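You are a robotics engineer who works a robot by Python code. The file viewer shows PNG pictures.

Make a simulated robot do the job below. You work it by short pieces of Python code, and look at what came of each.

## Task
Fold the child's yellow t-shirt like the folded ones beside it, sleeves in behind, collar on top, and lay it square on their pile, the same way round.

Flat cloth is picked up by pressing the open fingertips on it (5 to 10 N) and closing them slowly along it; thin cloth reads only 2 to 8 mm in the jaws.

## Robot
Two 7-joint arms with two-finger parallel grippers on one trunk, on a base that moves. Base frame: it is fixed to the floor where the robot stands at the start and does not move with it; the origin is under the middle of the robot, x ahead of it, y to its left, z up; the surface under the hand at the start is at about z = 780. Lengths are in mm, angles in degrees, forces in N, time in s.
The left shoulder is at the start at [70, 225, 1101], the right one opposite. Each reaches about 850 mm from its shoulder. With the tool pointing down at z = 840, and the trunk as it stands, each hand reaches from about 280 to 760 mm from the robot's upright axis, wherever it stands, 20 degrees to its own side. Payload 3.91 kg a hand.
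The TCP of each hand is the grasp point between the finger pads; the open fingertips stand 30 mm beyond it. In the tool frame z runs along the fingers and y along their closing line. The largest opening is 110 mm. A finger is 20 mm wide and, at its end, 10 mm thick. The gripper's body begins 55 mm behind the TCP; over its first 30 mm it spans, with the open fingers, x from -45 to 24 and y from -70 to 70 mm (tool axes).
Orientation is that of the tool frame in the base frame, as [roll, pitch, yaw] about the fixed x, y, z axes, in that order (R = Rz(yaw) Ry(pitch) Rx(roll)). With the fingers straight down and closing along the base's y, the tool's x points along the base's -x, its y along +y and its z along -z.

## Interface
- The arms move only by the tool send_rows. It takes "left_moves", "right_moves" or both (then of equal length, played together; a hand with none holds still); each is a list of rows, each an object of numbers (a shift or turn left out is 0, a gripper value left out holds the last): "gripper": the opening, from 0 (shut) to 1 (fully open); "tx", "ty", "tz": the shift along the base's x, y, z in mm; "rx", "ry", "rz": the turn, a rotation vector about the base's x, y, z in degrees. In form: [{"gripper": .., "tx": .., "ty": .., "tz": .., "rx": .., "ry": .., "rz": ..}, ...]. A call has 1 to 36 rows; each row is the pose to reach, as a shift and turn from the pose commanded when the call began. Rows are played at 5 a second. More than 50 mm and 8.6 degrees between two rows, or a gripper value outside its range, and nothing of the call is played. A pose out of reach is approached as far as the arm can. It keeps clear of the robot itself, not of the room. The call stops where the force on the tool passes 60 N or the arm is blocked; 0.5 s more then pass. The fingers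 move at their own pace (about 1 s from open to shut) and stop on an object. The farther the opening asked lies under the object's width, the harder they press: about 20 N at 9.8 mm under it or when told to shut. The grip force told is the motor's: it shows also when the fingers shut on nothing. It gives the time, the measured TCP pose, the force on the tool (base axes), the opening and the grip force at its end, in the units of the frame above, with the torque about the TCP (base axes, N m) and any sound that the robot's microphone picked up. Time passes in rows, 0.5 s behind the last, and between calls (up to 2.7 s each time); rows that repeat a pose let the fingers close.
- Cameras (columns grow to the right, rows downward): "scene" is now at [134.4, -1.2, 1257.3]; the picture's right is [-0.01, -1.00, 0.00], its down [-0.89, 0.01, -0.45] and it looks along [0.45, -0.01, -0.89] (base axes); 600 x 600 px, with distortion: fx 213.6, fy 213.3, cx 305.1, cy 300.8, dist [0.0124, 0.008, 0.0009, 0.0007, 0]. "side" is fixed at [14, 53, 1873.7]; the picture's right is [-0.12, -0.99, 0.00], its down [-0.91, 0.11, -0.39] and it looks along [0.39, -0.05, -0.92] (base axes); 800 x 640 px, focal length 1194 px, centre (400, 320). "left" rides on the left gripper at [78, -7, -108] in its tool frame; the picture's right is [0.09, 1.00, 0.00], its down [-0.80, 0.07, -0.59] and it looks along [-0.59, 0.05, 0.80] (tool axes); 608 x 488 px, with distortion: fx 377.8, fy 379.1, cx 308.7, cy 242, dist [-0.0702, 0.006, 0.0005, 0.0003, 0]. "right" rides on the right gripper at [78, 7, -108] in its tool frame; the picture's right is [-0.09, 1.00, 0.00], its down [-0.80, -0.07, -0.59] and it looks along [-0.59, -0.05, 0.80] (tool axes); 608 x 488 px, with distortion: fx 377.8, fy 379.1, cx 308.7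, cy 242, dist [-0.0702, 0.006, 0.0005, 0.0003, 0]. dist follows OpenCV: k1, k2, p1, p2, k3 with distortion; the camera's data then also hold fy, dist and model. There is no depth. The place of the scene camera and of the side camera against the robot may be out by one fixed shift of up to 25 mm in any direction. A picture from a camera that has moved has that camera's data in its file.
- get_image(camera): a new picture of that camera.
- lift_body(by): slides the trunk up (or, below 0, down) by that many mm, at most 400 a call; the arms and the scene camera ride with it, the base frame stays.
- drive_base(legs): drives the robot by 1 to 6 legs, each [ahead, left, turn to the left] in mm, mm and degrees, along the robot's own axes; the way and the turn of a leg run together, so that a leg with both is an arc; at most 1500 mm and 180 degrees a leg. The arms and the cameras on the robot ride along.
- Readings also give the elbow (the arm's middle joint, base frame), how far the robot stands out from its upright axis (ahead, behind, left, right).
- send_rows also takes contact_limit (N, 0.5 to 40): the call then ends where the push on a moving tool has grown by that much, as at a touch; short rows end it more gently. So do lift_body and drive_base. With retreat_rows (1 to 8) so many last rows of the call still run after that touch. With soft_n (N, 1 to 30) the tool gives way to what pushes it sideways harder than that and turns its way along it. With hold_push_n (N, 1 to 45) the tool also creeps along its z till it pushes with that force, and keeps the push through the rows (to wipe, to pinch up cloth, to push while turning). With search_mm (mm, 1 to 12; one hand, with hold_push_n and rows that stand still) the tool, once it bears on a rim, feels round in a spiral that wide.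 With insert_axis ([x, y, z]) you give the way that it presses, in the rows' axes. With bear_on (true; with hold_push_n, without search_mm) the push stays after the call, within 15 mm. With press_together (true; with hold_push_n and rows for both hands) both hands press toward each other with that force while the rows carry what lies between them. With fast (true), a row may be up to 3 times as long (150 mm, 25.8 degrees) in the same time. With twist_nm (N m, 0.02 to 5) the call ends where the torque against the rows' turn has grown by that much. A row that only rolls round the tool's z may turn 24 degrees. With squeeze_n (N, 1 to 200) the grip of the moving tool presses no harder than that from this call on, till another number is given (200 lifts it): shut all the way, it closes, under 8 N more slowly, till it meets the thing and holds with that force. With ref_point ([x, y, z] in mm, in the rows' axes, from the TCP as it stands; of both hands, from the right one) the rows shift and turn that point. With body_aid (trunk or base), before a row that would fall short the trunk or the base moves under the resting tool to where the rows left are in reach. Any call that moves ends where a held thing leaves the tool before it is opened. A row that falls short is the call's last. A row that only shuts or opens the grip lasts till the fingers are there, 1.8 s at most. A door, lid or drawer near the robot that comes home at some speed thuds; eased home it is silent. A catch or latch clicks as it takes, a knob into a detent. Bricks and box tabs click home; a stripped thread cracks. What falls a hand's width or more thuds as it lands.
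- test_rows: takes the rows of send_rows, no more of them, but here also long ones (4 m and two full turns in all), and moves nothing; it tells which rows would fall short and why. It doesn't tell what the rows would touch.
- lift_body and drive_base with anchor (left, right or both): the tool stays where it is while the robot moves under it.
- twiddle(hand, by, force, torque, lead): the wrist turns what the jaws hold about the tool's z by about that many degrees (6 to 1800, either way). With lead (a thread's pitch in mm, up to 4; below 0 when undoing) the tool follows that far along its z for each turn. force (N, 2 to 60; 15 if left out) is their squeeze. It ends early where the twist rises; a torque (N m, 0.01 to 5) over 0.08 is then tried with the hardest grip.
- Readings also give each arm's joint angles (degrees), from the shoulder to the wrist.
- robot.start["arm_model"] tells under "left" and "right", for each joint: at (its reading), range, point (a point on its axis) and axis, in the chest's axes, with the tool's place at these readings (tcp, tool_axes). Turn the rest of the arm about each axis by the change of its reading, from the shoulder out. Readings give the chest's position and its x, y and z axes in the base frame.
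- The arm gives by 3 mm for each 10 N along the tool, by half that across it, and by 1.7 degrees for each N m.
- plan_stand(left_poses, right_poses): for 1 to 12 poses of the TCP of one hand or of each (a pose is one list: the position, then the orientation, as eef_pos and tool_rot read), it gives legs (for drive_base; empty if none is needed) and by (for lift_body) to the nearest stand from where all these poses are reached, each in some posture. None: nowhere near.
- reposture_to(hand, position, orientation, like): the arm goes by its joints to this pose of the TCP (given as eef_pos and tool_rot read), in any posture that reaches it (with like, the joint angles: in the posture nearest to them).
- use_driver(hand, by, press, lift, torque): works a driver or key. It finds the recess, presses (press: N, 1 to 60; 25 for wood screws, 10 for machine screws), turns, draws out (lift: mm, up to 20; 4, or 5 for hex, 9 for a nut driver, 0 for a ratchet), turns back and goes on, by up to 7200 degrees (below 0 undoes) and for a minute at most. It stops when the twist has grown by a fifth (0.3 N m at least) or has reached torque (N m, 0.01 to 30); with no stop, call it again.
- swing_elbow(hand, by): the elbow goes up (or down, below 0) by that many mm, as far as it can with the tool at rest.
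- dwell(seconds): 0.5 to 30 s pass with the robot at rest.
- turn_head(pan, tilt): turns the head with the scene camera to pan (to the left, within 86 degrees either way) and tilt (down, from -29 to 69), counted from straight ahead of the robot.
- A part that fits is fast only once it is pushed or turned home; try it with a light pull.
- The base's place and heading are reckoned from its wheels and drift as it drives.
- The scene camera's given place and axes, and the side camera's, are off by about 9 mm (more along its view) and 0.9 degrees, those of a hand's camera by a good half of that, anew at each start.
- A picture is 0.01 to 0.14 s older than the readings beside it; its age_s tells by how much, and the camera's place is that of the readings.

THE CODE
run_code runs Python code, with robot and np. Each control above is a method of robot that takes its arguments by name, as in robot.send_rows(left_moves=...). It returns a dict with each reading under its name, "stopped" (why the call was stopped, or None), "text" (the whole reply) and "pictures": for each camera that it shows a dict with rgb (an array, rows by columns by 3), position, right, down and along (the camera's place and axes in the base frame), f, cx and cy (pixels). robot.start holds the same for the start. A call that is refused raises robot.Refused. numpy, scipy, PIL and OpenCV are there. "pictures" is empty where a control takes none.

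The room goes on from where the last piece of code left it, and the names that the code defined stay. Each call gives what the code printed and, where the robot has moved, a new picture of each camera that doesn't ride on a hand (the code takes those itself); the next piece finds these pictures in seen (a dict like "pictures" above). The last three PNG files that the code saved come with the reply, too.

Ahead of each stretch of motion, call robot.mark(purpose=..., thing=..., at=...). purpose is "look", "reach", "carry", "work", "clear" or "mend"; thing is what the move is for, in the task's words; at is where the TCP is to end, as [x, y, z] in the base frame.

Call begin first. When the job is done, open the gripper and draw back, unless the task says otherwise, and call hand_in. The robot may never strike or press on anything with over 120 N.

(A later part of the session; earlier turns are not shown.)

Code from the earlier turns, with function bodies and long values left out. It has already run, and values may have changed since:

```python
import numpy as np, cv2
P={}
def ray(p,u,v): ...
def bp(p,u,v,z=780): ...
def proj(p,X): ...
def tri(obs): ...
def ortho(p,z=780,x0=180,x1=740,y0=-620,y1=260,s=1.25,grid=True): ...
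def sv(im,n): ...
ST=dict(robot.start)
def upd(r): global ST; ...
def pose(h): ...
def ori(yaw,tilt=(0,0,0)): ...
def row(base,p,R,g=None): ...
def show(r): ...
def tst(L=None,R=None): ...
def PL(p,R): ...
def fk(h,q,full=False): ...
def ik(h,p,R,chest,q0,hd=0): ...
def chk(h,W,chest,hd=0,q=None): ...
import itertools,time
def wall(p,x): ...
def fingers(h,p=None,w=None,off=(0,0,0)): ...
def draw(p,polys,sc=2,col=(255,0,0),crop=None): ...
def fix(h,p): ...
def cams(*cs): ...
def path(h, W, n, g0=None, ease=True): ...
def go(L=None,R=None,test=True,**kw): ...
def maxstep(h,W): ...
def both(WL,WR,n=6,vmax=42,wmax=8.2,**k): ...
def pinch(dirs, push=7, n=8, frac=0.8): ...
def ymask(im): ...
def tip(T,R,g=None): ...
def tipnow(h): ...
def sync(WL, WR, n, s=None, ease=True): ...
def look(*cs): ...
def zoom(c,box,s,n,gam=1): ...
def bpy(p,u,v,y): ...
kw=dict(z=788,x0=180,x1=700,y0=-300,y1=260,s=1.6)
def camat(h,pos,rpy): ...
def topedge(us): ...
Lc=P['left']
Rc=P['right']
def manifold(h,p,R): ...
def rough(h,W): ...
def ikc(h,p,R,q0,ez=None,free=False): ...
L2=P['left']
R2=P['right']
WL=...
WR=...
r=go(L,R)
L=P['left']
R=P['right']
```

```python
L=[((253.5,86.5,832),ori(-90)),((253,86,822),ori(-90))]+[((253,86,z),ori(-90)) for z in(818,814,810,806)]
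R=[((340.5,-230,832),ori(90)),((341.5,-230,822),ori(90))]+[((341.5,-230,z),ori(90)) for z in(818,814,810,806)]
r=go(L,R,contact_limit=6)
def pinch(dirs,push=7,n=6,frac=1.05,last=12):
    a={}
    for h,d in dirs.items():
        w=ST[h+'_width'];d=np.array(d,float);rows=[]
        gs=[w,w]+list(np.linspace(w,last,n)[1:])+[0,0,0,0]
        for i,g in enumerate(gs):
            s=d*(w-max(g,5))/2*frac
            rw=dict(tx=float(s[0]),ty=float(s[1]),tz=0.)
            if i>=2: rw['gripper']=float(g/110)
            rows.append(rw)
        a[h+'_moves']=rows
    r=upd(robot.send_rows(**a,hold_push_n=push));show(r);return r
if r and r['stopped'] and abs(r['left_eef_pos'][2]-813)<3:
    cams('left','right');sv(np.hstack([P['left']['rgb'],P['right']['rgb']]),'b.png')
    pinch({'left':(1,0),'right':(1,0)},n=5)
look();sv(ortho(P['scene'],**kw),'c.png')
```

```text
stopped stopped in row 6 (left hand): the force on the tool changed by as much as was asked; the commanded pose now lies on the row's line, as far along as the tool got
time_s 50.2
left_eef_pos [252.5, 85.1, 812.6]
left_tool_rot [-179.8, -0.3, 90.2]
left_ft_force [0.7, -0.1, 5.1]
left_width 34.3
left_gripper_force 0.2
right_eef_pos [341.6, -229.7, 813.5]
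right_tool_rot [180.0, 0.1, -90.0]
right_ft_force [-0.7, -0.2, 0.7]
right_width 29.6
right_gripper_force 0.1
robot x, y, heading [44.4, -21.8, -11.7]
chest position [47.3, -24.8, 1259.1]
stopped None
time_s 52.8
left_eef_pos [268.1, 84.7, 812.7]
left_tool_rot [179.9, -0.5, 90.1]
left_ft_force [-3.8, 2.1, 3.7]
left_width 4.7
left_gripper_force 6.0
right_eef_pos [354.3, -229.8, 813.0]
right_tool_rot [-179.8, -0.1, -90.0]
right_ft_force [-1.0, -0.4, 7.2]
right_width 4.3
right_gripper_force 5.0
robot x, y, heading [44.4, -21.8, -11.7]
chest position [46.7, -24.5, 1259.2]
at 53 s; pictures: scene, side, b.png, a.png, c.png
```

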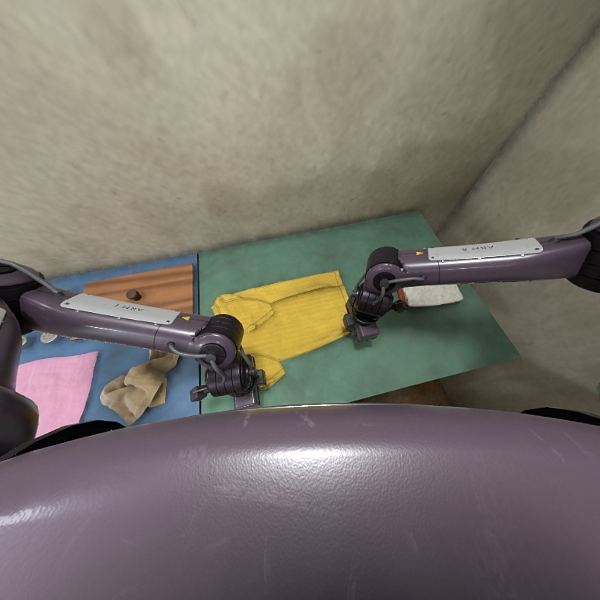

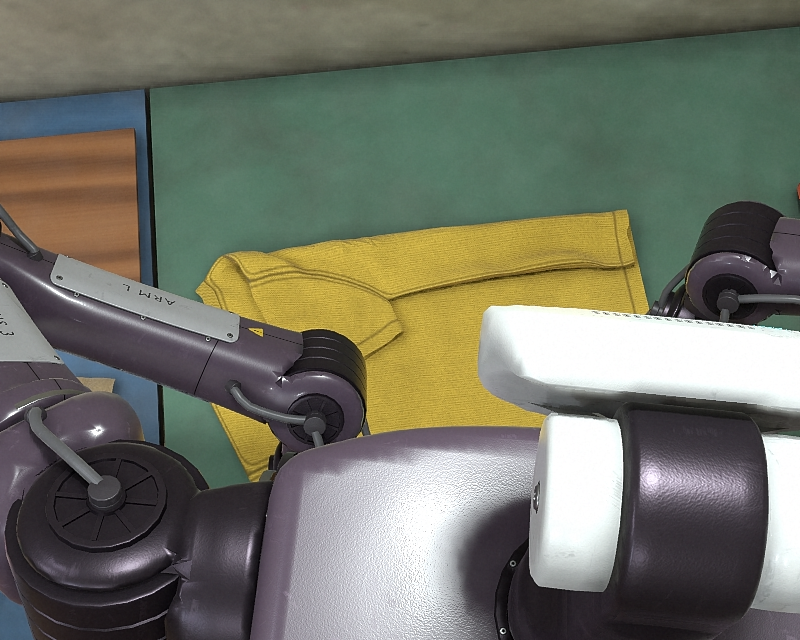

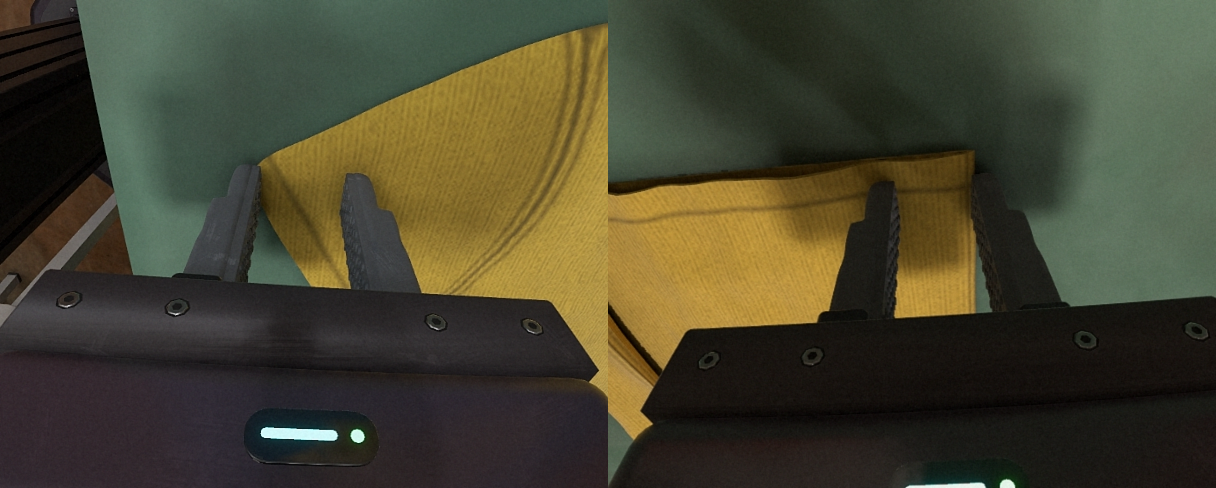

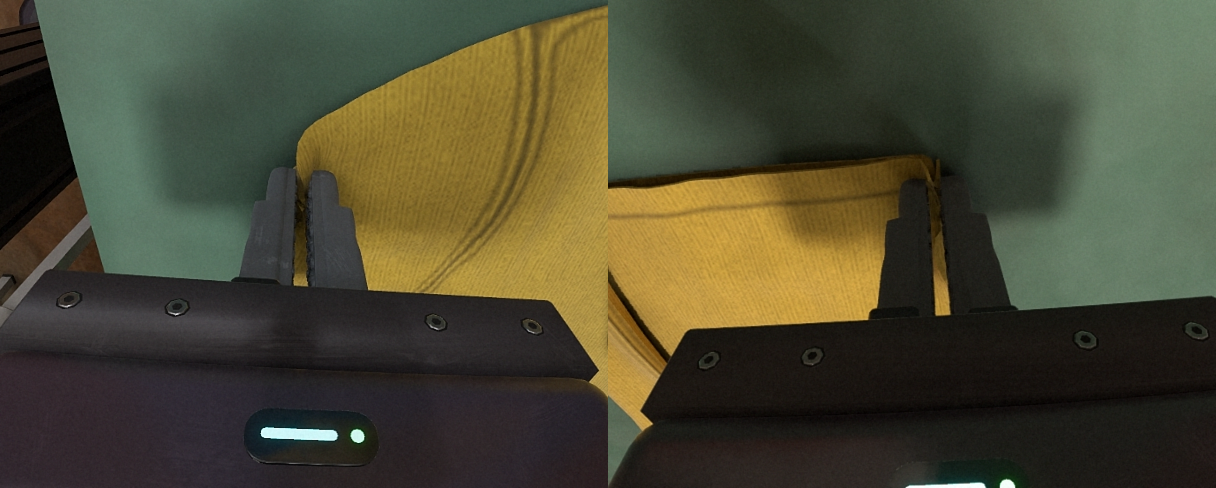

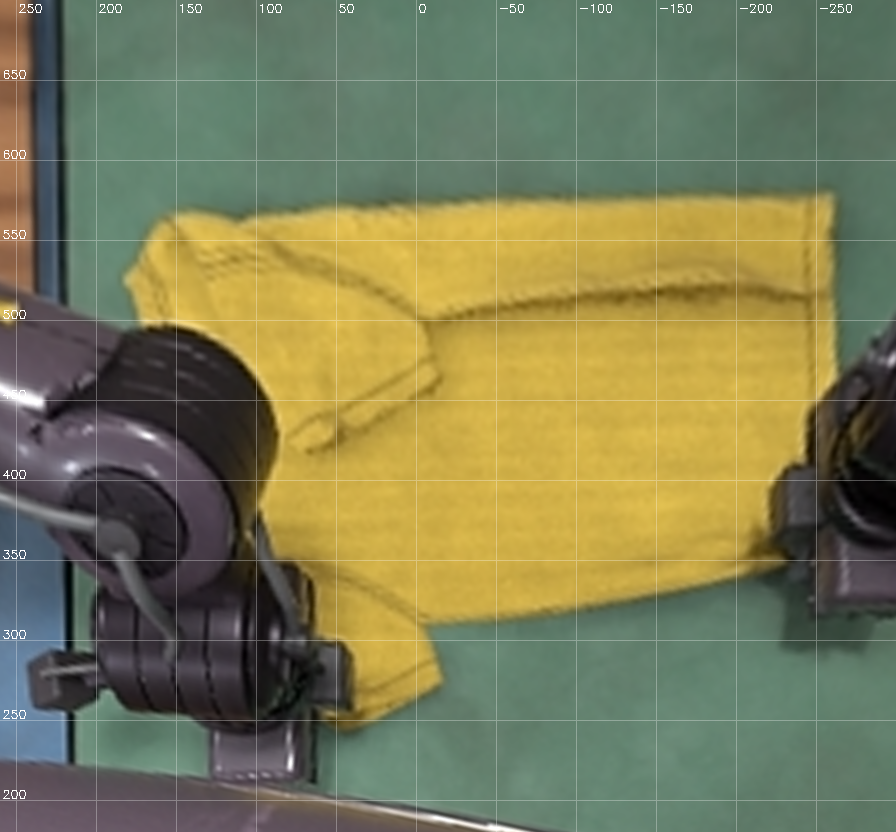

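```python
robot.mark(purpose='work',thing="yellow t-shirt: fold near side and sleeve in",at=[533,84,830])
def nearfold(tl,tr):
    Lw=[tip((282,86,820),ori(-90,(0,4,0))),tip((325,88,855),ori(-90,(0,.35*tl,0))),tip((390,91,868),ori(-90,(0,.65*tl,0))),tip((455,92,855),ori(-90,(0,.9*tl,0))),tip((500,88,829),ori(-90,(0,tl,0))),tip((516,84,807),ori(-90,(0,tl,0)))]
    Rw=[tip((359,-230,797),ori(90,(0,4,0))),tip((374,-232,811),ori(90,(0,.35*tr,0))),tip((396,-234,818),ori(90,(0,.65*tr,0))),tip((419,-235,815),ori(90,(0,.9*tr,0))),tip((434,-234,807),ori(90,(0,tr,0))),tip((440,-232,799),ori(90,(0,tr,0)))]
    return sync(Lw,Rw,18,s=[0.8,0.9,1,1,0.9,0.7])
for tl,tr in((40,40),(35,36),(31,34),(28,32)):
    L,R=nearfold(tl,tr)
    t=robot.test_rows(left_moves=[row(pose('left'),*w) for w in L],right_moves=[row(pose('right'),*w) for w in R])['text'];print(tl,tr,t)
    if 'every row' in t:break
go(L,R);look();print(tipnow('left'),tipnow('right'),ST['left_joint angles'],ST['right_joint angles'])
zoom('side',(180,200,660,440),2.5,'b.png');sv(ortho(P['scene'],**kw),'c.png')
```

```text
40 40 right hand would fall short: row 15, 16, 17, 18 (row 15: joint 3, 5 at its end (1 is at the shoulder); short by 7.0 mm and 1.0 degrees; the last pose is in reach with the trunk moved by -100.0 mm; with body_aid the robot looks for a place from which the rows are in reach)
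35 36 every row is in reach
stopped None
time_s 57.4
left_eef_pos [533.7, 85.0, 830.0]
left_tool_rot [-145.0, 0.2, 90.3]
left_ft_force [-1.2, 2.2, 2.2]
left_width 4.7
left_gripper_force 5.1
right_eef_pos [457.9, -232.2, 821.0]
right_tool_rot [143.9, -0.2, -90.0]
right_ft_force [-0.1, -1.2, 0.9]
right_width 3.5
right_gripper_force 3.5
robot x, y, heading [44.4, -21.8, -11.7]
chest position [50.2, -24.5, 1259.9]
[516.5  84.8 805.4] [ 440.2 -232.3  796.8] [85.7, 16.6, -133.5, 56.1, -73.1, 47.8, 46.3] [84.3, -5.5, -144.3, 48.4, -74.1, 54.0, 35.5]
at 57 s; pictures: scene, side, a.png, b.png, c.png
```

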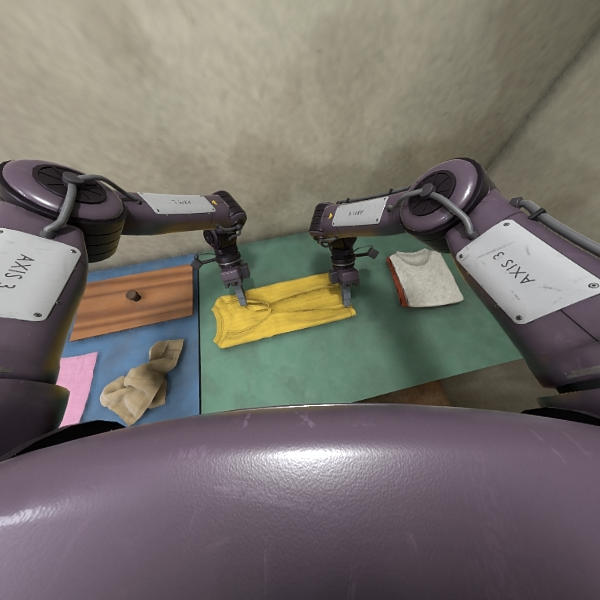

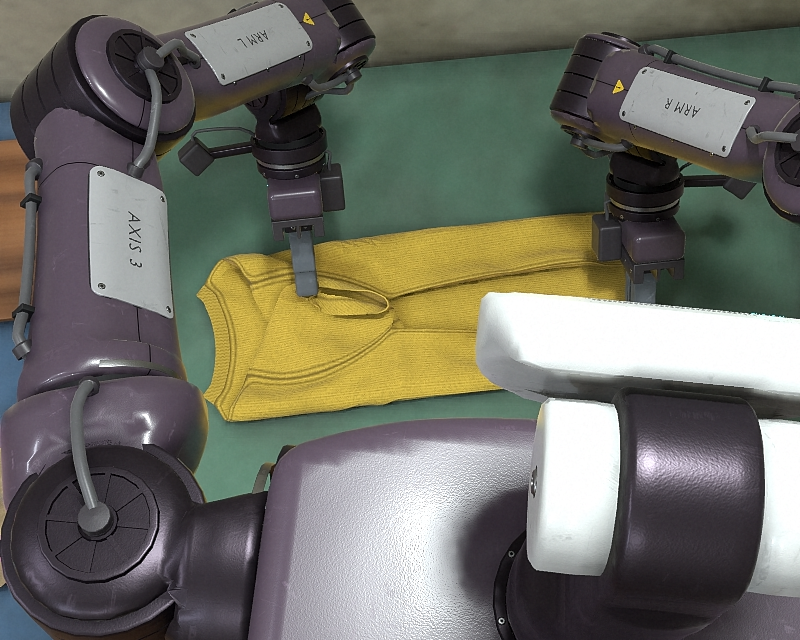

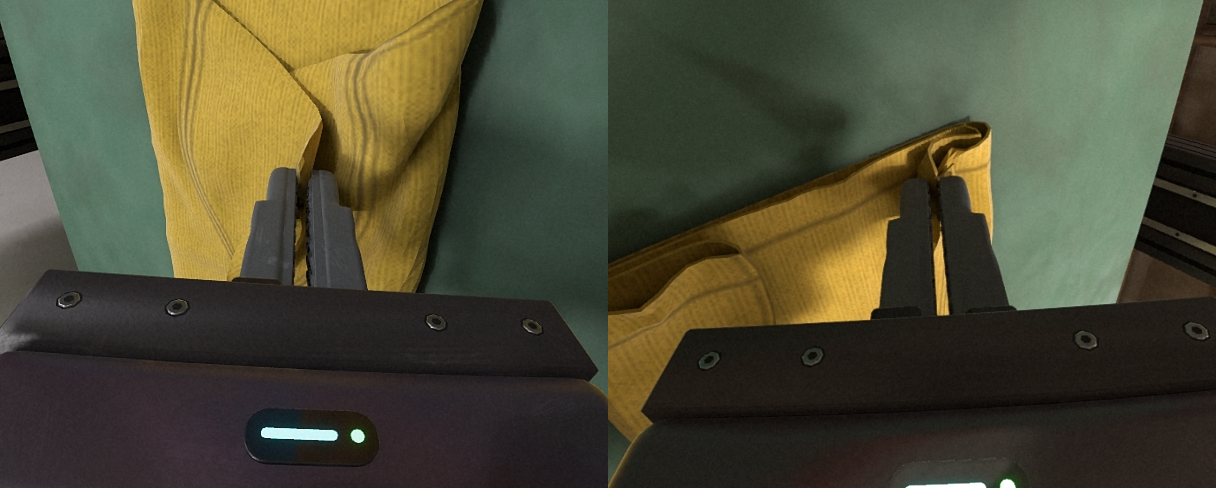

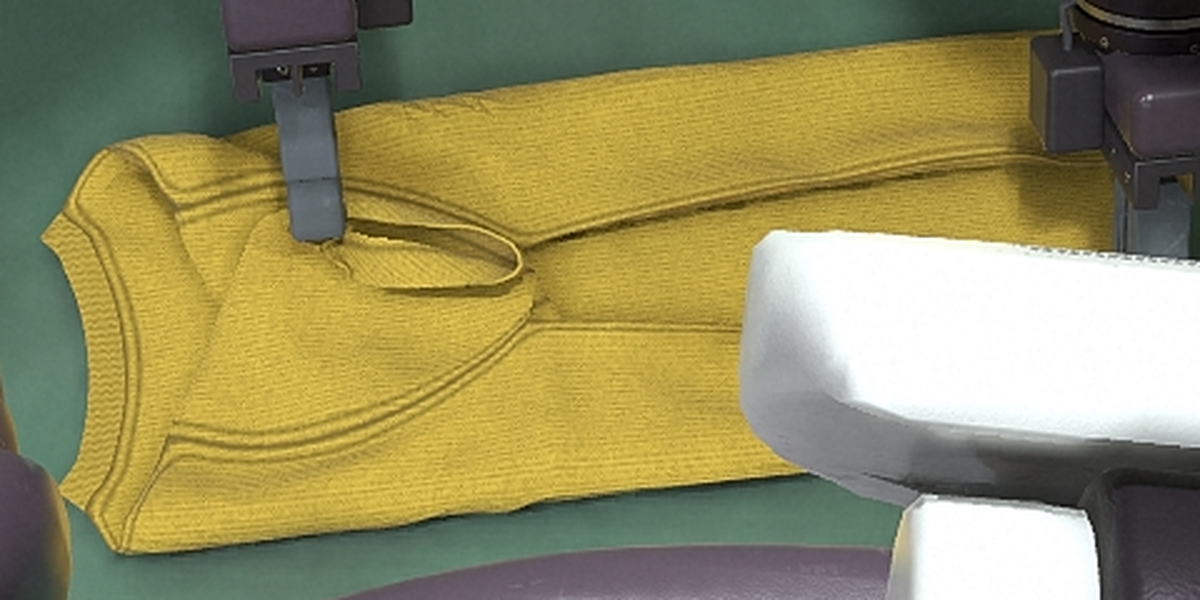

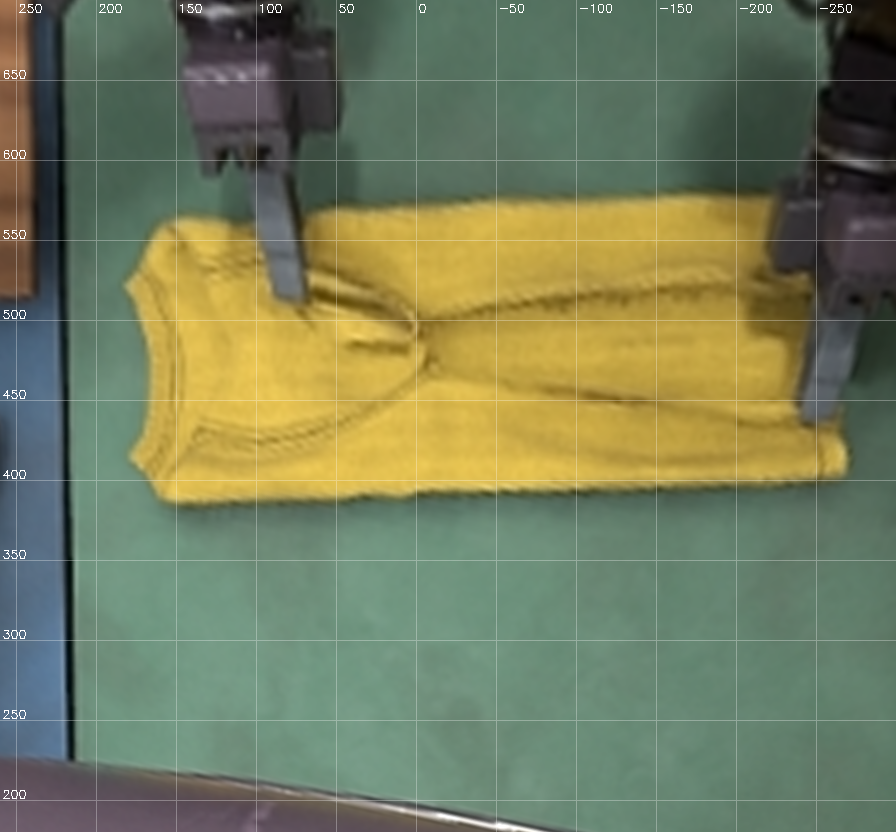

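```python
def hemW(tl=25,tr=15):
    Lw=[tip((562,-230,785),ori(-180)),tip((562,-130,880),ori(-180,(-.3*tl,0,0))),tip((560,20,890),ori(-180,(-.7*tl,0,0))),tip((556,155,805),ori(-180,(-tl,0,0))),tip((556,195,805),ori(-180))]
    Rw=[tip((420,-230,785),ori(0)),tip((418,-130,880),ori(0,(-.3*tr,0,0))),tip((414,20,890),ori(0,(-.7*tr,0,0))),tip((410,155,805),ori(0,(-tr,0,0))),tip((410,195,805),ori(0))]
    return Lw,Rw
print(ori(0,(-25,0,0)).apply([0,0,1]))
Lw,Rw=hemW()
t=time.time();res=[]
qL=np.array([90,10,-135,70,-60,20,-20.]);qR=np.array([90,30,-130,110,-60,0,140.])
for x,y,hd_,z in itertools.product([44],[-22,-90],[-25,-12,0,12],[1180,1260]):
    a=chk('left',Lw,(x,y,z),hd_,qL);b=chk('right',Rw,(x,y,z),hd_,qR)
    res.append((round(max(e for q,e in a+b)),x,y,hd_,z,[round(e) for q,e in a],[round(e) for q,e in b]))
for r in sorted(res):print(r)
```

```text
[ 0.  -0.4 -0.9]
(55, 44, -22, 0, 1260, [55, 15, 0, 6, 0], [0, 8, 43, 54, 26])
(62, 44, -22, 0, 1180, [52, 0, 0, 0, 0], [0, 21, 52, 62, 28])
(65, 44, -90, 12, 1260, [65, 19, 42, 0, 0], [0, 39, 64, 54, 25])
(72, 44, -90, 12, 1180, [61, 0, 0, 0, 0], [0, 55, 72, 66, 29])
(91, 44, -22, -12, 1260, [18, 0, 0, 0, 0], [0, 0, 17, 91, 66])
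(93, 44, -90, 0, 1260, [15, 29, 4, 0, 0], [0, 23, 37, 93, 68])
(93, 44, -22, -25, 1260, [0, 0, 0, 0, 0], [0, 0, 45, 93, 88])
(95, 44, -22, -12, 1180, [7, 0, 0, 0, 0], [0, 1, 25, 95, 70])
(96, 44, -90, 0, 1180, [15, 0, 0, 0, 0], [0, 38, 46, 96, 69])
(100, 44, -22, 12, 1180, [100, 20, 0, 0, 0], [0, 35, 77, 55, 39])
(103, 44, -22, 12, 1260, [103, 24, 0, 0, 0], [0, 20, 66, 33, 5])
(106, 44, -90, -12, 1260, [0, 0, 0, 0, 0], [0, 2, 42, 106, 100])
(137, 44, -90, -25, 1260, [0, 0, 0, 0, 0], [0, 0, 84, 137, 130])
(137, 44, -90, -12, 1180, [0, 0, 0, 0, 0], [0, 15, 47, 137, 114])
(138, 44, -22, -25, 1180, [0, 0, 0, 0, 0], [0, 0, 44, 138, 114])
(145, 44, -90, -25, 1180, [0, 0, 0, 0, 0], [0, 0, 85, 145, 139])
at 57 s; pictures: none, as the robot has not moved
```

```python
t=time.time();res=[]
for x,y,hd_,z in itertools.product([0,44],[-22,30,70],[0,12,24],[1200,1280,1340]):
    o=[]
    for tl in(0,20):
        W=[tip((412,60,880),ori(0,(-tl*.7,0,0))),tip((410,160,805),ori(0,(-tl,0,0)))]
        b=chk('right',W,(x,y,z),hd_,np.array([70,-10,-140,70,-60,0,100.]));o.append([round(e) for q,e in b])
    a=chk('left',[tip((560,60,880),ori(-180,(-14,0,0))),tip((556,160,805),ori(-180,(-20,0,0)))],(x,y,z),hd_,qL)
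    print(x,y,hd_,z,o,[round(e) for q,e in a],b[-1][0])
print(time.time()-t)
```

```text
0 -22 0 1200 [[21, 8], [24, 78]] [0, 0] [  82.1  -20.  -103.1   60.1  -81.    -3.8  169. ]
0 -22 0 1280 [[1, 12], [13, 49]] [0, 0] [  25.6  -20.   -59.5   60.4    2.1 -100.1   56.5]
0 -22 0 1340 [[0, 10], [3, 55]] [0, 0] [ 25.4 -20.  -58.3  52.   -9.6 -90.2  67.4]
0 -22 12 1200 [[44, 18], [50, 46]] [0, 0] [  87.4  -20.  -115.3   52.   -81.    13.7  169. ]
0 -22 12 1280 [[23, 0], [40, 39]] [0, 0] [  72.9  -20.  -109.2   44.8  -81.    -5.4  169. ]
0 -22 12 1340 [[0, 0], [23, 13]] [0, 0] [ 29.9 -20.  -46.8  44.  -10.3 -94.   70.2]
0 -22 24 1200 [[62, 42], [74, 44]] [2, 0] [  90.2  -20.  -131.8   45.8  -81.    33.8  169. ]
0 -22 24 1280 [[39, 7], [62, 22]] [11, 0] [  75.2  -20.  -124.    35.1  -81.    14.7  169. ]
0 -22 24 1340 [[15, 0], [44, 7]] [21, 18] [  64.3  -20.  -112.1   26.2  -81.    -5.   165.6]
0 30 0 1200 [[19, 0], [28, 50]] [0, 0] [  86.7  -20.  -110.3   61.3  -81.     4.9  169. ]
0 30 0 1280 [[0, 0], [17, 50]] [0, 0] [  70.4  -20.  -105.3   51.8  -81.   -14.4  164.2]
0 30 0 1340 [[0, 0], [2, 20]] [0, 0] [ 26.4 -20.  -55.3  49.2  -7.6 -93.7  62.9]
0 30 12 1200 [[40, 25], [53, 35]] [0, 0] [  90.8  -20.  -123.2   54.7  -81.    22.2  169. ]
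0 30 12 1280 [[19, 0], [42, 17]] [0, 0] [  75.8  -20.  -118.4   45.7  -81.     4.5  169. ]
0 30 12 1340 [[0, 0], [25, 16]] [0, 0] [  62.2  -20.  -105.8   33.6  -81.   -16.6  160.5]
0 30 24 1200 [[54, 44], [74, 58]] [19, 0] [  92.3  -12.7 -130.8   56.   -81.    32.   169. ]
0 30 24 1280 [[31, 11], [60, 38]] [26, 1] [  76.7   -9.5 -120.3   48.3  -81.    10.5  169. ]
0 30 24 1340 [[9, 0], [43, 11]] [36, 20] [  65.7   -8.9 -110.9   42.1  -81.    -6.9  169. ]
0 70 0 1200 [[15, 3], [28, 32]] [0, 0] [  89.8  -20.  -115.6   62.6  -81.    10.7  169. ]
0 70 0 1280 [[0, 0], [18, 29]] [0, 0] [  74.6  -20.  -112.8   54.1  -81.    -6.1  167.3]
0 70 0 1340 [[0, 0], [2, 0]] [0, 0] [ 30.6 -20.  -47.8  43.3 -38.6 -94.2  87.5]
0 70 12 1200 [[33, 26], [51, 40]] [0, 0] [  92.7  -18.6 -127.2   58.2  -81.    25.9  169. ]
0 70 12 1280 [[13, 0], [40, 20]] [0, 0] [  77.4  -16.9 -121.5   50.   -81.     7.5  169. ]
0 70 12 1340 [[0, 0], [23, 0]] [0, 0] [  65.8  -17.4 -115.1   40.3  -81.    -7.4  165.9]
0 70 24 1200 [[45, 42], [69, 66]] [33, 0] [  92.4    0.8 -123.3   69.6  -81.    22.2  169. ]
0 70 24 1280 [[23, 10], [55, 46]] [40, 10] [  75.9    3.5 -113.4   62.6  -81.     1.7  169. ]
0 70 24 1340 [[2, 0], [38, 20]] [49, 26] [  64.7    2.1 -106.1   54.8  -81.   -12.9  169. ]
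44 -22 0 1200 [[44, 14], [48, 80]] [0, 0] [  80.6  -20.  -102.9   63.3  -81.    -3.1  169. ]
44 -22 0 1280 [[22, 5], [37, 75]] [0, 0] [ 64.2 -20.  -98.3  56.  -81.  -23.9 166.5]
44 -22 0 1340 [[0, 0], [19, 44]] [0, 0] [ 21.5 -20.  -62.   55.3  -5.3 -93.7  66.9]
44 -22 12 1200 [[66, 40], [74, 61]] [0, 0] [  86.4  -20.  -113.9   55.5  -81.    14.2  169. ]
44 -22 12 1280 [[42, 3], [63, 43]] [0, 0] [  70.4  -20.  -107.7   47.4  -81.    -6.9  169. ]
44 -22 12 1340 [[18, 0], [45, 4]] [0, 0] [ 25.1 -20.  -51.1  49.   -5.3 -97.4  69.5]
44 -22 24 1200 [[82, 61], [98, 67]] [0, 0] [  90.   -20.  -129.1   49.6  -81.    33.7  169. ]
44 -22 24 1280 [[55, 23], [84, 44]] [0, 0] [  73.6  -20.  -121.2   38.1  -81.    12.9  169. ]
44 -22 24 1340 [[30, 0], [64, 14]] [0, 0] [  62.6  -20.  -110.8   30.9  -81.    -6.9  169. ]
44 30 0 1200 [[41, 22], [52, 58]] [0, 0] [  85.9  -20.  -110.    64.8  -81.     6.1  169. ]
44 30 0 1280 [[20, 0], [41, 47]] [0, 0] [  70.3  -20.  -107.4   57.5  -81.   -12.4  169. ]
44 30 0 1340 [[0, 0], [24, 7]] [0, 0] [ 22.5 -20.  -59.3  52.6  -3.4 -97.2  62.7]
44 30 12 1200 [[61, 45], [77, 58]] [0, 0] [  90.3  -20.  -121.6   58.5  -81.    23.   169. ]
44 30 12 1280 [[37, 11], [64, 36]] [0, 0] [  74.1  -20.  -117.1   48.8  -81.     4.   169. ]
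44 30 12 1340 [[14, 0], [46, 13]] [0, 0] [  63.   -20.  -111.1   41.9  -81.   -12.2  169. ]
44 30 24 1200 [[73, 62], [97, 80]] [0, 0] [  92.3  -17.4 -133.4   56.   -81.    37.7  169. ]
44 30 24 1280 [[47, 26], [81, 60]] [1, 0] [  75.1  -10.7 -119.6   50.3  -81.    11.1  169. ]
44 30 24 1340 [[23, 0], [61, 32]] [10, 0] [  62.6   -8.9 -108.1   44.4  -81.    -9.9  169. ]
44 70 0 1200 [[36, 25], [52, 47]] [0, 0] [  89.2  -20.  -115.1   66.4  -81.    12.2  169. ]
44 70 0 1280 [[16, 0], [40, 31]] [0, 0] [  73.5  -20.  -113.3   58.2  -81.    -5.4  169. ]
44 70 0 1340 [[0, 0], [24, 26]] [0, 0] [  60.2  -20.  -106.7   48.   -81.   -22.6  163.3]
44 70 12 1200 [[53, 45], [74, 63]] [0, 0] [  92.6  -20.  -126.9   61.   -81.    28.3  169. ]
44 70 12 1280 [[30, 12], [61, 43]] [0, 0] [  75.9  -17.  -120.6   53.2  -81.     7.6  169. ]
44 70 12 1340 [[8, 0], [43, 16]] [0, 0] [  64.3  -16.3 -114.2   46.3  -81.    -9.   169. ]
44 70 24 1200 [[62, 59], [91, 89]] [9, 0] [  91.6   -0.1 -122.4   72.4  -81.    23.6  169. ]
44 70 24 1280 [[38, 24], [74, 67]] [15, 0] [  72.7    5.8 -109.5   68.   -81.    -1.7  169. ]
44 70 24 1340 [[15, 0], [55, 40]] [23, 0] [  60.2    4.6 -101.3   60.3  -81.   -18.4  169. ]
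10.56733775138855
at 57 s; pictures: none, as the robot has not moved
```

```python
for x,y,hd_,z in itertools.product([0,40],[-22,30],[-12,0,12],[1260,1330]):
    o=[]
    for tl in(0,15,25):
        W=[tip((412,60,870),ori(20,(-tl*.6,0,0))),tip((410,158,805),ori(25,(-tl,0,0)))]
        b=chk('right',W,(x,y,z),hd_,np.array([70,-10,-140,70,-60,0,100.]));o.append([round(e) for q,e in b])
    a=chk('left',[tip((562,-230,785),ori(-180))],(x,y,z),hd_,qL)
    print(x,y,hd_,z,o,'Lpick',[round(e) for q,e in a],b[-1][0])
```

```text
0 -22 -12 1260 [[0, 53], [25, 77], [46, 97]] Lpick [34] [ 24.1 -20.  -71.9  67.1   2.9 -99.9  28.9]
0 -22 -12 1330 [[0, 48], [26, 79], [46, 102]] Lpick [50] [ 22.8 -20.  -71.4  58.7  -5.3 -89.8  37.1]
0 -22 0 1260 [[0, 10], [0, 60], [4, 95]] Lpick [70] [  70.   -20.  -100.2   53.9  -81.   -18.8  139.4]
0 -22 0 1330 [[0, 9], [0, 41], [7, 64]] Lpick [82] [ 25.9 -20.  -61.   53.1  -5.1 -94.4  39.4]
0 -22 12 1260 [[0, 0], [0, 18], [0, 54]] Lpick [120] [  79.2  -20.  -115.    51.4  -81.     2.7  150.4]
0 -22 12 1330 [[0, 0], [0, 0], [0, 22]] Lpick [130] [ 30.2 -20.  -49.7  45.   -5.5 -98.2  42. ]
0 30 -12 1260 [[0, 23], [0, 70], [18, 104]] Lpick [63] [ 60.7 -20.  -92.3  56.7 -81.  -36.2 126.3]
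0 30 -12 1330 [[0, 18], [0, 46], [19, 67]] Lpick [63] [ 23.8 -20.  -68.8  56.4  -3.9 -93.5  33.2]
0 30 0 1260 [[0, 0], [0, 31], [0, 66]] Lpick [101] [  76.6  -20.  -110.2   57.2  -81.    -6.9  144.3]
0 30 0 1330 [[0, 0], [0, 6], [0, 28]] Lpick [113] [ 27.1 -20.  -58.5  50.   -3.5 -97.7  35.6]
0 30 12 1260 [[0, 0], [0, 0], [0, 25]] Lpick [151] [  82.5  -20.  -122.7   54.9  -81.    10.3  152.9]
0 30 12 1330 [[0, 0], [0, 0], [0, 32]] Lpick [161] [  67.   -20.  -114.8   39.9  -81.    -7.4  142.3]
40 -22 -12 1260 [[0, 45], [20, 93], [41, 84]] Lpick [20] [  21.6  -20.   -74.8   69.3    5.3 -103.3   29.7]
40 -22 -12 1330 [[0, 34], [20, 65], [41, 88]] Lpick [36] [ 19.9 -20.  -74.   60.7  -2.7 -93.2  37.4]
40 -22 0 1260 [[0, 4], [0, 56], [0, 92]] Lpick [56] [  71.5  -20.  -103.7   60.5  -81.   -14.4  146.9]
40 -22 0 1330 [[0, 0], [0, 30], [3, 54]] Lpick [65] [ 22.7 -20.  -64.3  55.9  -1.8 -97.5  39.5]
40 -22 12 1260 [[0, 0], [5, 15], [8, 51]] Lpick [104] [  79.7  -20.  -115.1   58.1  -81.     3.4  157. ]
40 -22 12 1330 [[0, 0], [0, 19], [0, 56]] Lpick [112] [  62.4  -20.  -104.7   43.   -81.   -18.6  143.9]
40 30 -12 1260 [[0, 14], [0, 65], [12, 100]] Lpick [35] [  66.6  -20.  -101.    64.9  -81.   -24.3  138.1]
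40 30 -12 1330 [[0, 3], [0, 31], [14, 53]] Lpick [48] [ 21.  -20.  -71.7  58.4  -1.1 -96.9  33.6]
40 30 0 1260 [[0, 0], [0, 27], [0, 63]] Lpick [88] [  77.5  -20.  -111.7   64.1  -81.    -4.8  151.3]
40 30 0 1330 [[0, 0], [0, 0], [0, 17]] Lpick [97] [  23.8  -20.   -62.1   52.9   -0.1 -100.9   35.8]
40 30 12 1260 [[0, 0], [5, 0], [10, 23]] Lpick [135] [  83.   -20.  -121.8   62.1  -81.     9.8  159.9]
40 30 12 1330 [[0, 0], [0, 0], [0, 28]] Lpick [143] [  68.   -20.  -117.6   48.   -81.    -4.9  150.5]
at 57 s; pictures: none, as the robot has not moved
```

```python
robot.mark(purpose='clear',thing="yellow t-shirt: let go of near side and smooth it",at=[590,76,870])
WL=[tip((516,83,808),ori(-90,(0,26,0)),24),tip((514,78,807),ori(-90,(0,8,0)),46),tip((522,74,802),ori(-90),46),tip((552,74,801),ori(-90),46),tip((582,74,803),ori(-90),46),tip((590,70,840),ori(-90),46)]
WR=[tip((440,-231,799),ori(90,(0,27,0)),18),tip((437,-229,799),ori(90,(0,8,0)),30),tip((442,-228,794),ori(90),30),tip((464,-228,793),ori(90),30),tip((486,-228,794),ori(90),30),tip((490,-228,840),ori(90),30)]
L,R=sync(WL,WR,18,s=[1,1.2,0.8,1,1,1],ease=False)
print(maxstep('left',L),maxstep('right',R))
go(L,R);look();zoom('side',(180,200,660,440),2.5,'b.png');sv(ortho(P['scene'],**kw),'c.png')
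```

```text
(np.float64(17.528919560774632), np.float64(5.47040429193076)) (np.float64(21.93561814356948), np.float64(5.829297250864613))
stopped None
time_s 62.1
left_eef_pos [589.4, 70.0, 870.4]
left_tool_rot [-179.8, 0.1, 90.2]
left_ft_force [0.4, 1.6, 2.3]
left_width 45.6
left_gripper_force 0.1
right_eef_pos [490.1, -227.7, 870.1]
right_tool_rot [180.0, 0.0, -89.9]
right_ft_force [1.2, -1.4, 0.1]
right_width 28.5
right_gripper_force 0.0
robot x, y, heading [44.4, -21.8, -11.7]
chest position [49.7, -24.7, 1258.8]
at 62 s; pictures: scene, side, a.png, b.png, c.png
```

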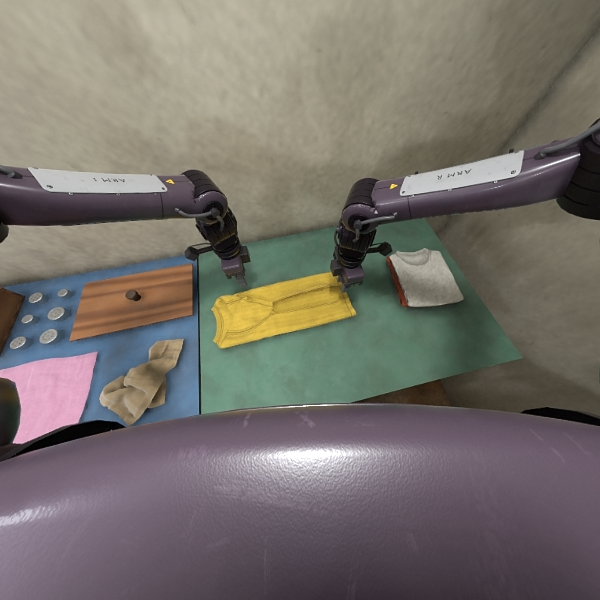

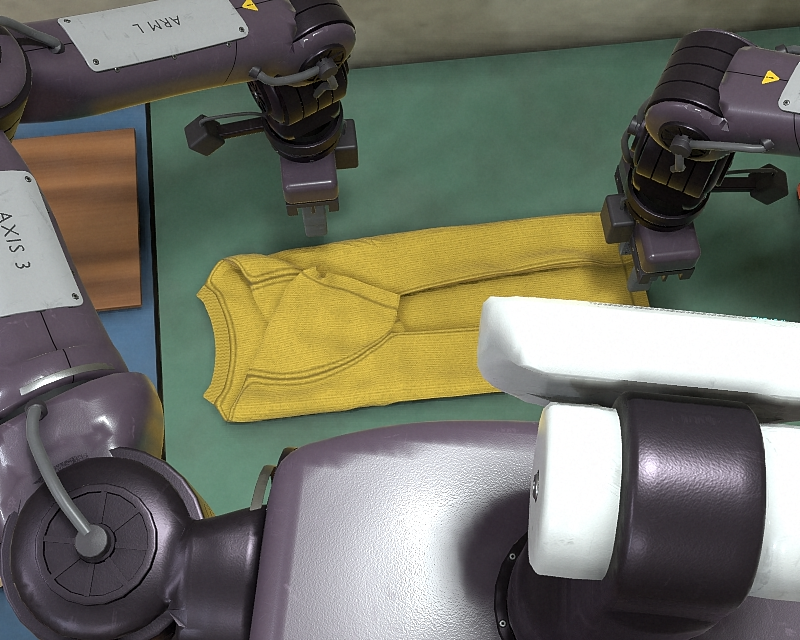

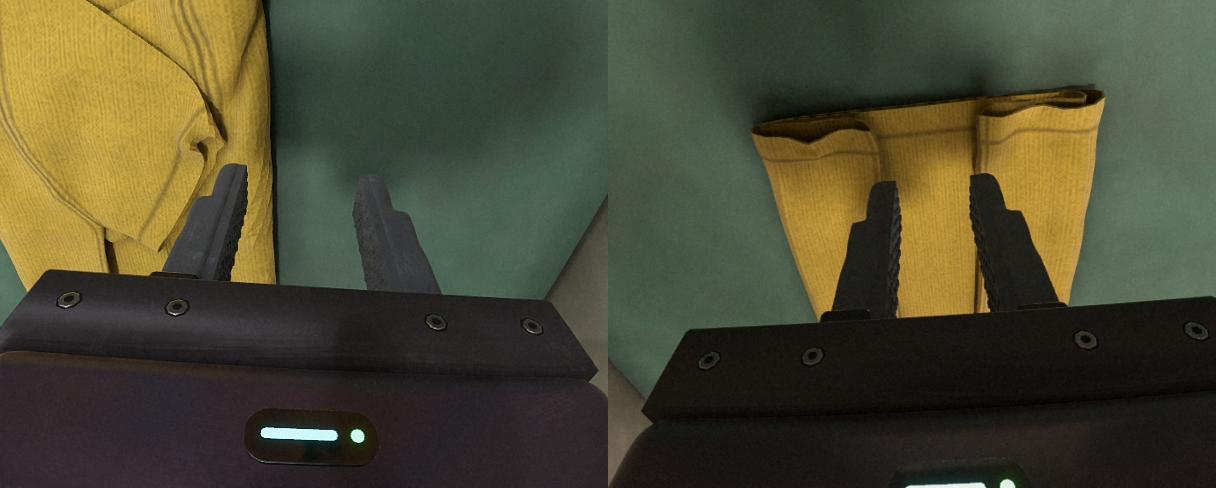

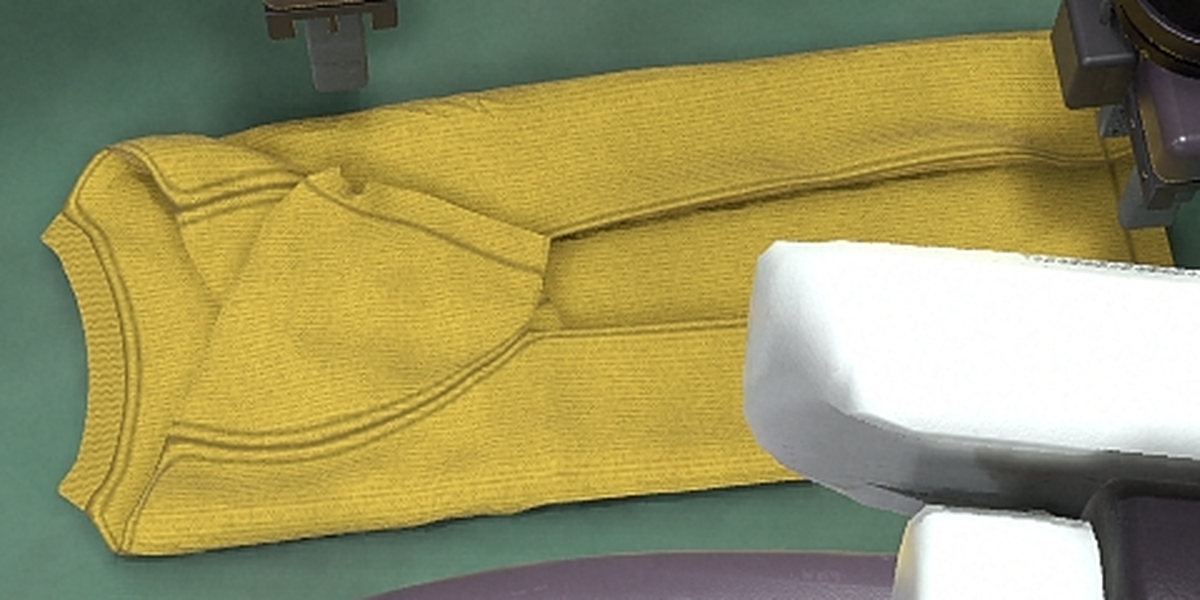

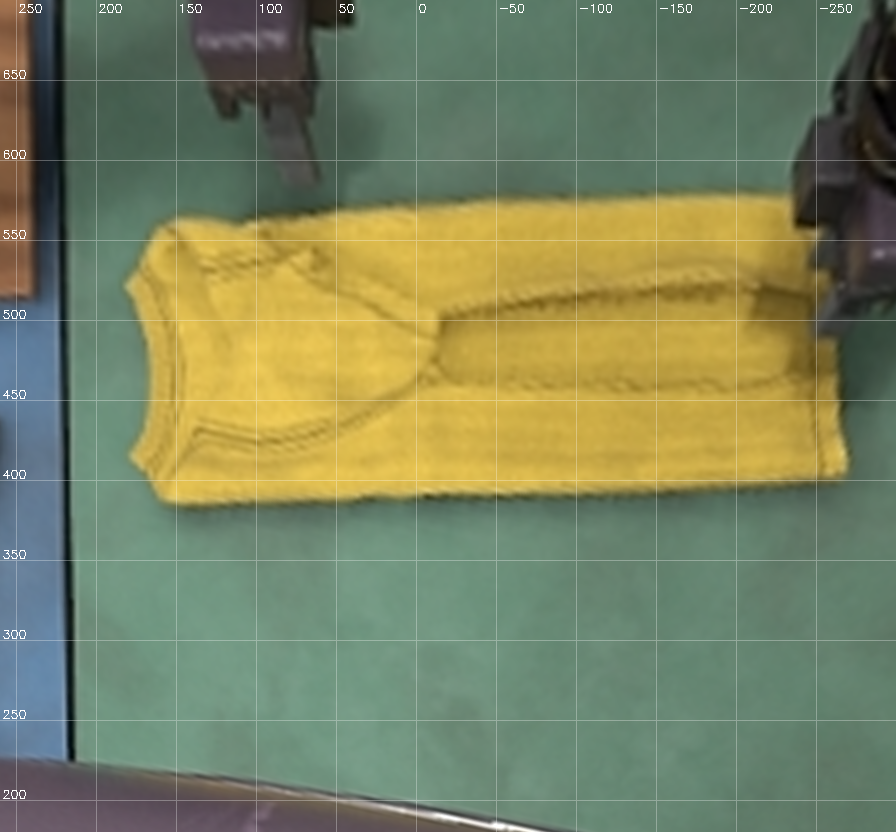

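```python
R=P['right']
print('hem far',bp(R,144,129,786),'near',bp(R,496,95,790),'mid',bp(R,320,104,782))
def sd(u,v,z): return bp(P['side'],u,v,z)+[6,2,0]
print('collar',sd(197,295,784),sd(204,397,784),'neck mid',sd(216,345,784),'shoulders',sd(222,260,795),sd(228,421,786))
zoom('right',(120,60,520,200),3,'b.png',0.8)
for xl,yl,yr in[(560,-180,0),(556,-180,0),(556,-160,0)]:
    WL=[tip((585,-60,850),ori(-135),40),tip((xl,-190,835),ori(yl+5),36),tip((xl,-228,815),ori(yl),34)]
    WR=[tip((440,-250,850),ori(45),34),tip((422,-238,835),ori(yr+5),34),tip((420,-232,815),ori(yr),34)]
    L,R=both(WL,WR);print(len(L));tst(L+[tip((xl,-228,785),ori(yl))],R+[tip((420,-232,785),ori(yr))])
```

```text
hem far [ 581.  -245.9  786. ] near [ 403.2 -248.8  790. ] mid [ 488.9 -248.5  782. ]
collar [536.5 197.3 784. ] [427.3 196.4 784. ] neck mid [480.1 181.7 784. ] shoulders [566.9 168.9 795. ] [399.5 174.7 786. ]
18
left hand would fall short: row 18, 19 (row 18: the arm would meet the robot's body; short by 13.0 mm and 1.0 degrees; no clear posture reaches the last pose from here; it does with the base 0.0 mm ahead and -100.0 to the left; it does with the tool turned by [-30.0, 0.0, 0.0] degrees about the base axes; with body_aid the robot looks for a place from which the rows are in reach) 

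18
left hand would fall short: row 18, 19 (row 18: joint 2 at its end (1 is at the shoulder); short by 10.0 mm and 1.0 degrees; no clear posture reaches the last pose from here; it does with the base 0.0 mm ahead and -100.0 to the left; it does with the tool turned by [-30.0, 0.0, 0.0] degrees about the base axes; with body_aid the robot looks for a place from which the rows are in reach) 

15
left hand would fall short: row 15, 16 (row 15: the arm can't take that pose from this posture; short by 11.0 mm and 1.0 degrees; no clear posture reaches the last pose from here; it does with the base 0.0 mm ahead and -100.0 to the left; it does with the tool turned by [-27.0, 13.0, 0.0] degrees about the base axes; with body_aid the robot looks for a place from which the rows are in reach)
at 62 s; pictures: scene, side, b.png
```

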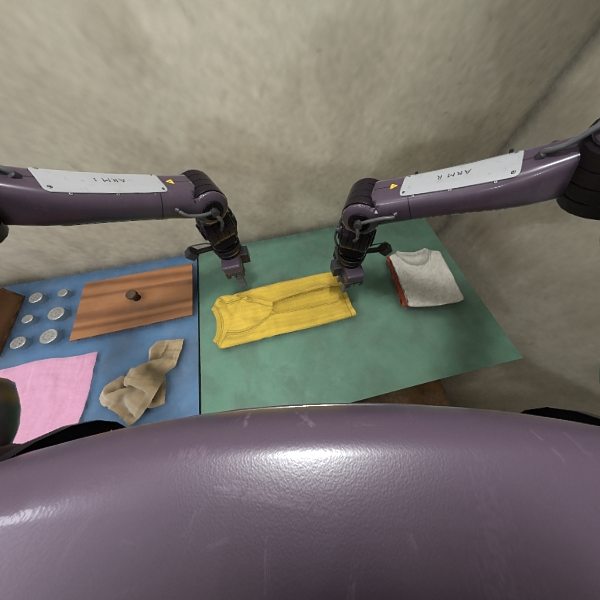

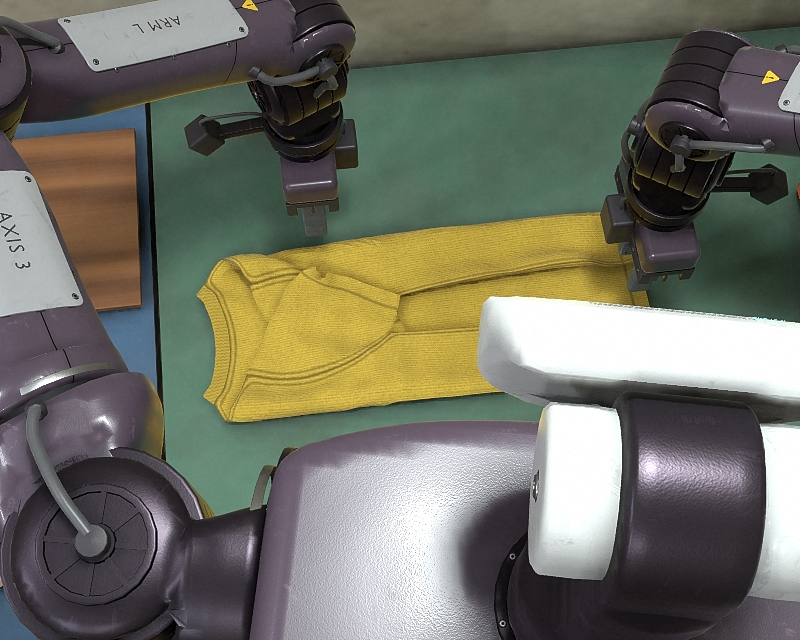

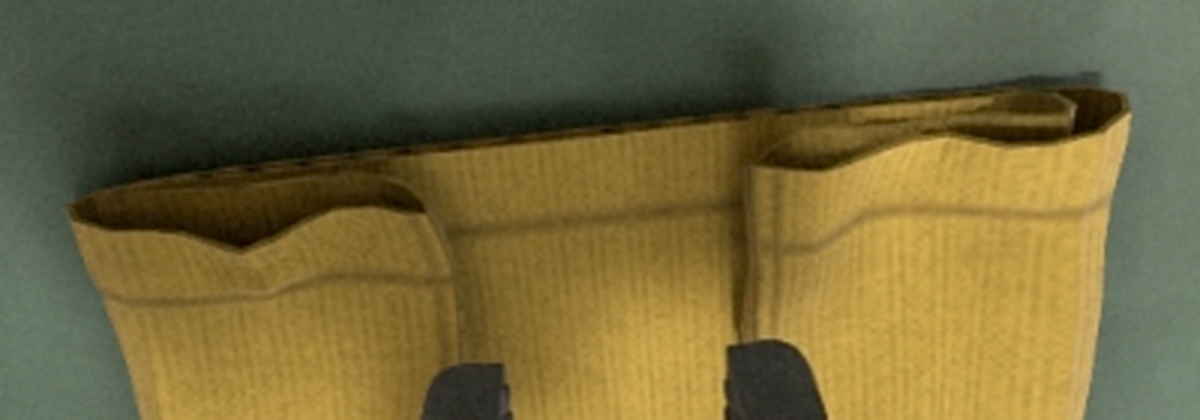

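```python
c1=camat('left',[254.6,87.3,845.3],[179.7,0.1,89.9]);c2=camat('right',[457.9,-232.2,821.0],[143.9,-0.2,-90.0]);c3=camat('left',[533.7,85,830],[-145,0.2,90.3])
def bear(c,uvs):
    for uv in uvs:
        o,r=ray(c,*uv);d=r[:2]/np.linalg.norm(r[:2]);print(o[:2],np.degrees(np.arctan2(d[1],d[0])).round(1),'x at y=-22:',(o[0]+d[0]*(-22-o[1])/d[1]).round(),'y at x=60:',(o[1]+d[1]*(60-o[0])/d[0]).round(),'x=0',(o[1]+d[1]*(0-o[0])/d[0]).round())
bear(c1,[(120,140),(60,203),(2,262),(110,35),(2,75)]);print()
bear(c2,[(538,236),(604,268),(562,135),(604,150)]);print()
bear(c3,[(5,130),(28,125),(3,65)])
```

```text
[249.8 164.4] -138.5 x at y=-22: 39.0 y at x=60: -3.0 x=0 -56.0
[249.8 164.4] -137.9 x at y=-22: 43.0 y at x=60: -7.0 x=0 -61.0
[249.8 164.4] -138.0 x at y=-22: 43.0 y at x=60: -7.0 x=0 -61.0
[249.8 164.4] -160.9 x at y=-22: -289.0 y at x=60: 99.0 x=0 78.0
[249.8 164.4] -160.9 x at y=-22: -288.0 y at x=60: 99.0 x=0 78.0

[ 519.8 -309.4] 146.1 x at y=-22: 92.0 y at x=60: -1.0 x=0 40.0
[ 519.8 -309.4] 145.8 x at y=-22: 96.0 y at x=60: 3.0 x=0 43.0
[ 519.8 -309.4] 159.5 x at y=-22: -251.0 y at x=60: -138.0 x=0 -116.0
[ 519.8 -309.4] 159.1 x at y=-22: -233.0 y at x=60: -134.0 x=0 -111.0

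[593.7 162.5] -161.1 x at y=-22: 55.0 y at x=60: -20.0 x=0 -41.0
[593.7 162.5] -161.0 x at y=-22: 58.0 y at x=60: -21.0 x=0 -42.0
[593.7 162.5] -168.3 x at y=-22: -294.0 y at x=60: 52.0 x=0 39.0
at 62 s; pictures: none, as the robot has not moved
```

```python
res=[];t=time.time()
for x,y,hd_,z in itertools.product([75,105],[-60,-20,20,60],[-18,-9,0],[1300,1350,1390]):
    W=[tip((420,-230,785),ori(0)),tip((415,-60,865),ori(15)),tip((412,60,860),ori(20)),tip((410,150,805),ori(25))]
    b=chk('right',W,(x,y,z),hd_,np.array([80,30,-130,110,-60,0,140.]))
    a=chk('left',[tip((562,-230,785),ori(-180)),tip((556,150,805),ori(-180,(-15,0,0)))],(x,y,z),hd_,qL)
    res.append((round(max(e for q,e in a+b)),x,y,hd_,z,[round(e) for q,e in a],[round(e) for q,e in b],a[0][0],b[-1][0]))
for r in sorted(res,key=lambda r:r[0])[:10]:print(*r)
print(time.time()-t)
```

```text
2 105 20 -18 1350 [2, 0] [0, 0, 0, 0] [ 41.3 -20.  -34.9  24.7 -25.5 -66.9 -99.8] [ 16.1 -20.  -63.9  58.7 -44.  -81.1  66.1]
11 75 20 -18 1350 [11, 0] [0, 0, 0, 7] [  44.   -20.   -31.6   21.   -21.5  -64.8 -106.3] [ 12.6 -20.  -62.2  60.5 -16.3 -82.6  37.2]
12 105 -20 -9 1350 [12, 0] [0, 0, 0, 0] [ 37.5 -20.  -41.3  31.3 -30.6 -67.1 -98.2] [ 15.7 -20.  -60.9  58.5 -34.6 -82.   63. ]
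16 105 -60 0 1300 [16, 0] [0, 0, 0, 15] [ 35.6 -20.  -43.2  42.5 -44.7 -74.  -90.2] [ 42.2 -20.  -76.7  56.1 -79.8 -52.5 128.9]
16 105 20 -18 1390 [16, 0] [0, 0, 0, 0] [  39.6  -20.   -36.2   21.   -19.3  -60.2 -105. ] [ 15.3 -20.  -67.2  52.8 -28.1 -75.3  52.8]
17 105 -20 -18 1300 [0, 0] [0, 0, 0, 17] [  78.   -14.7 -128.8   46.4  -55.3   14.6   -2.3] [  8.1 -20.  -68.9  70.9  -5.1 -89.9  32.3]
17 105 -20 -9 1300 [4, 2] [0, 0, 0, 17] [ 39.1 -20.  -37.7  36.9 -42.6 -74.8 -88.4] [ 38.3 -20.  -76.8  59.5 -81.  -56.4 122.7]
17 105 60 -18 1300 [17, 0] [0, 0, 0, 0] [ 43.1 -20.  -36.2  31.8 -37.5 -70.6 -86.3] [ 54.9 -20.  -98.2  66.4 -80.2 -31.5 133.1]
18 105 20 -18 1300 [0, 0] [0, 0, 0, 18] [ 55.5 -20.  -53.1  17.9 -60.8 -51.4 -59.9] [ 30.4 -20.  -72.2  61.9 -81.  -66.2 110.6]
19 75 20 -18 1300 [19, 0] [0, 0, 0, 5] [  71.7  -20.  -121.3   27.9  -59.3   12.2  -15.5] [ 10.1 -20.  -62.4  69.9  -5.1 -91.5  26.4]
25.356745958328247
at 62 s; pictures: none, as the robot has not moved
```

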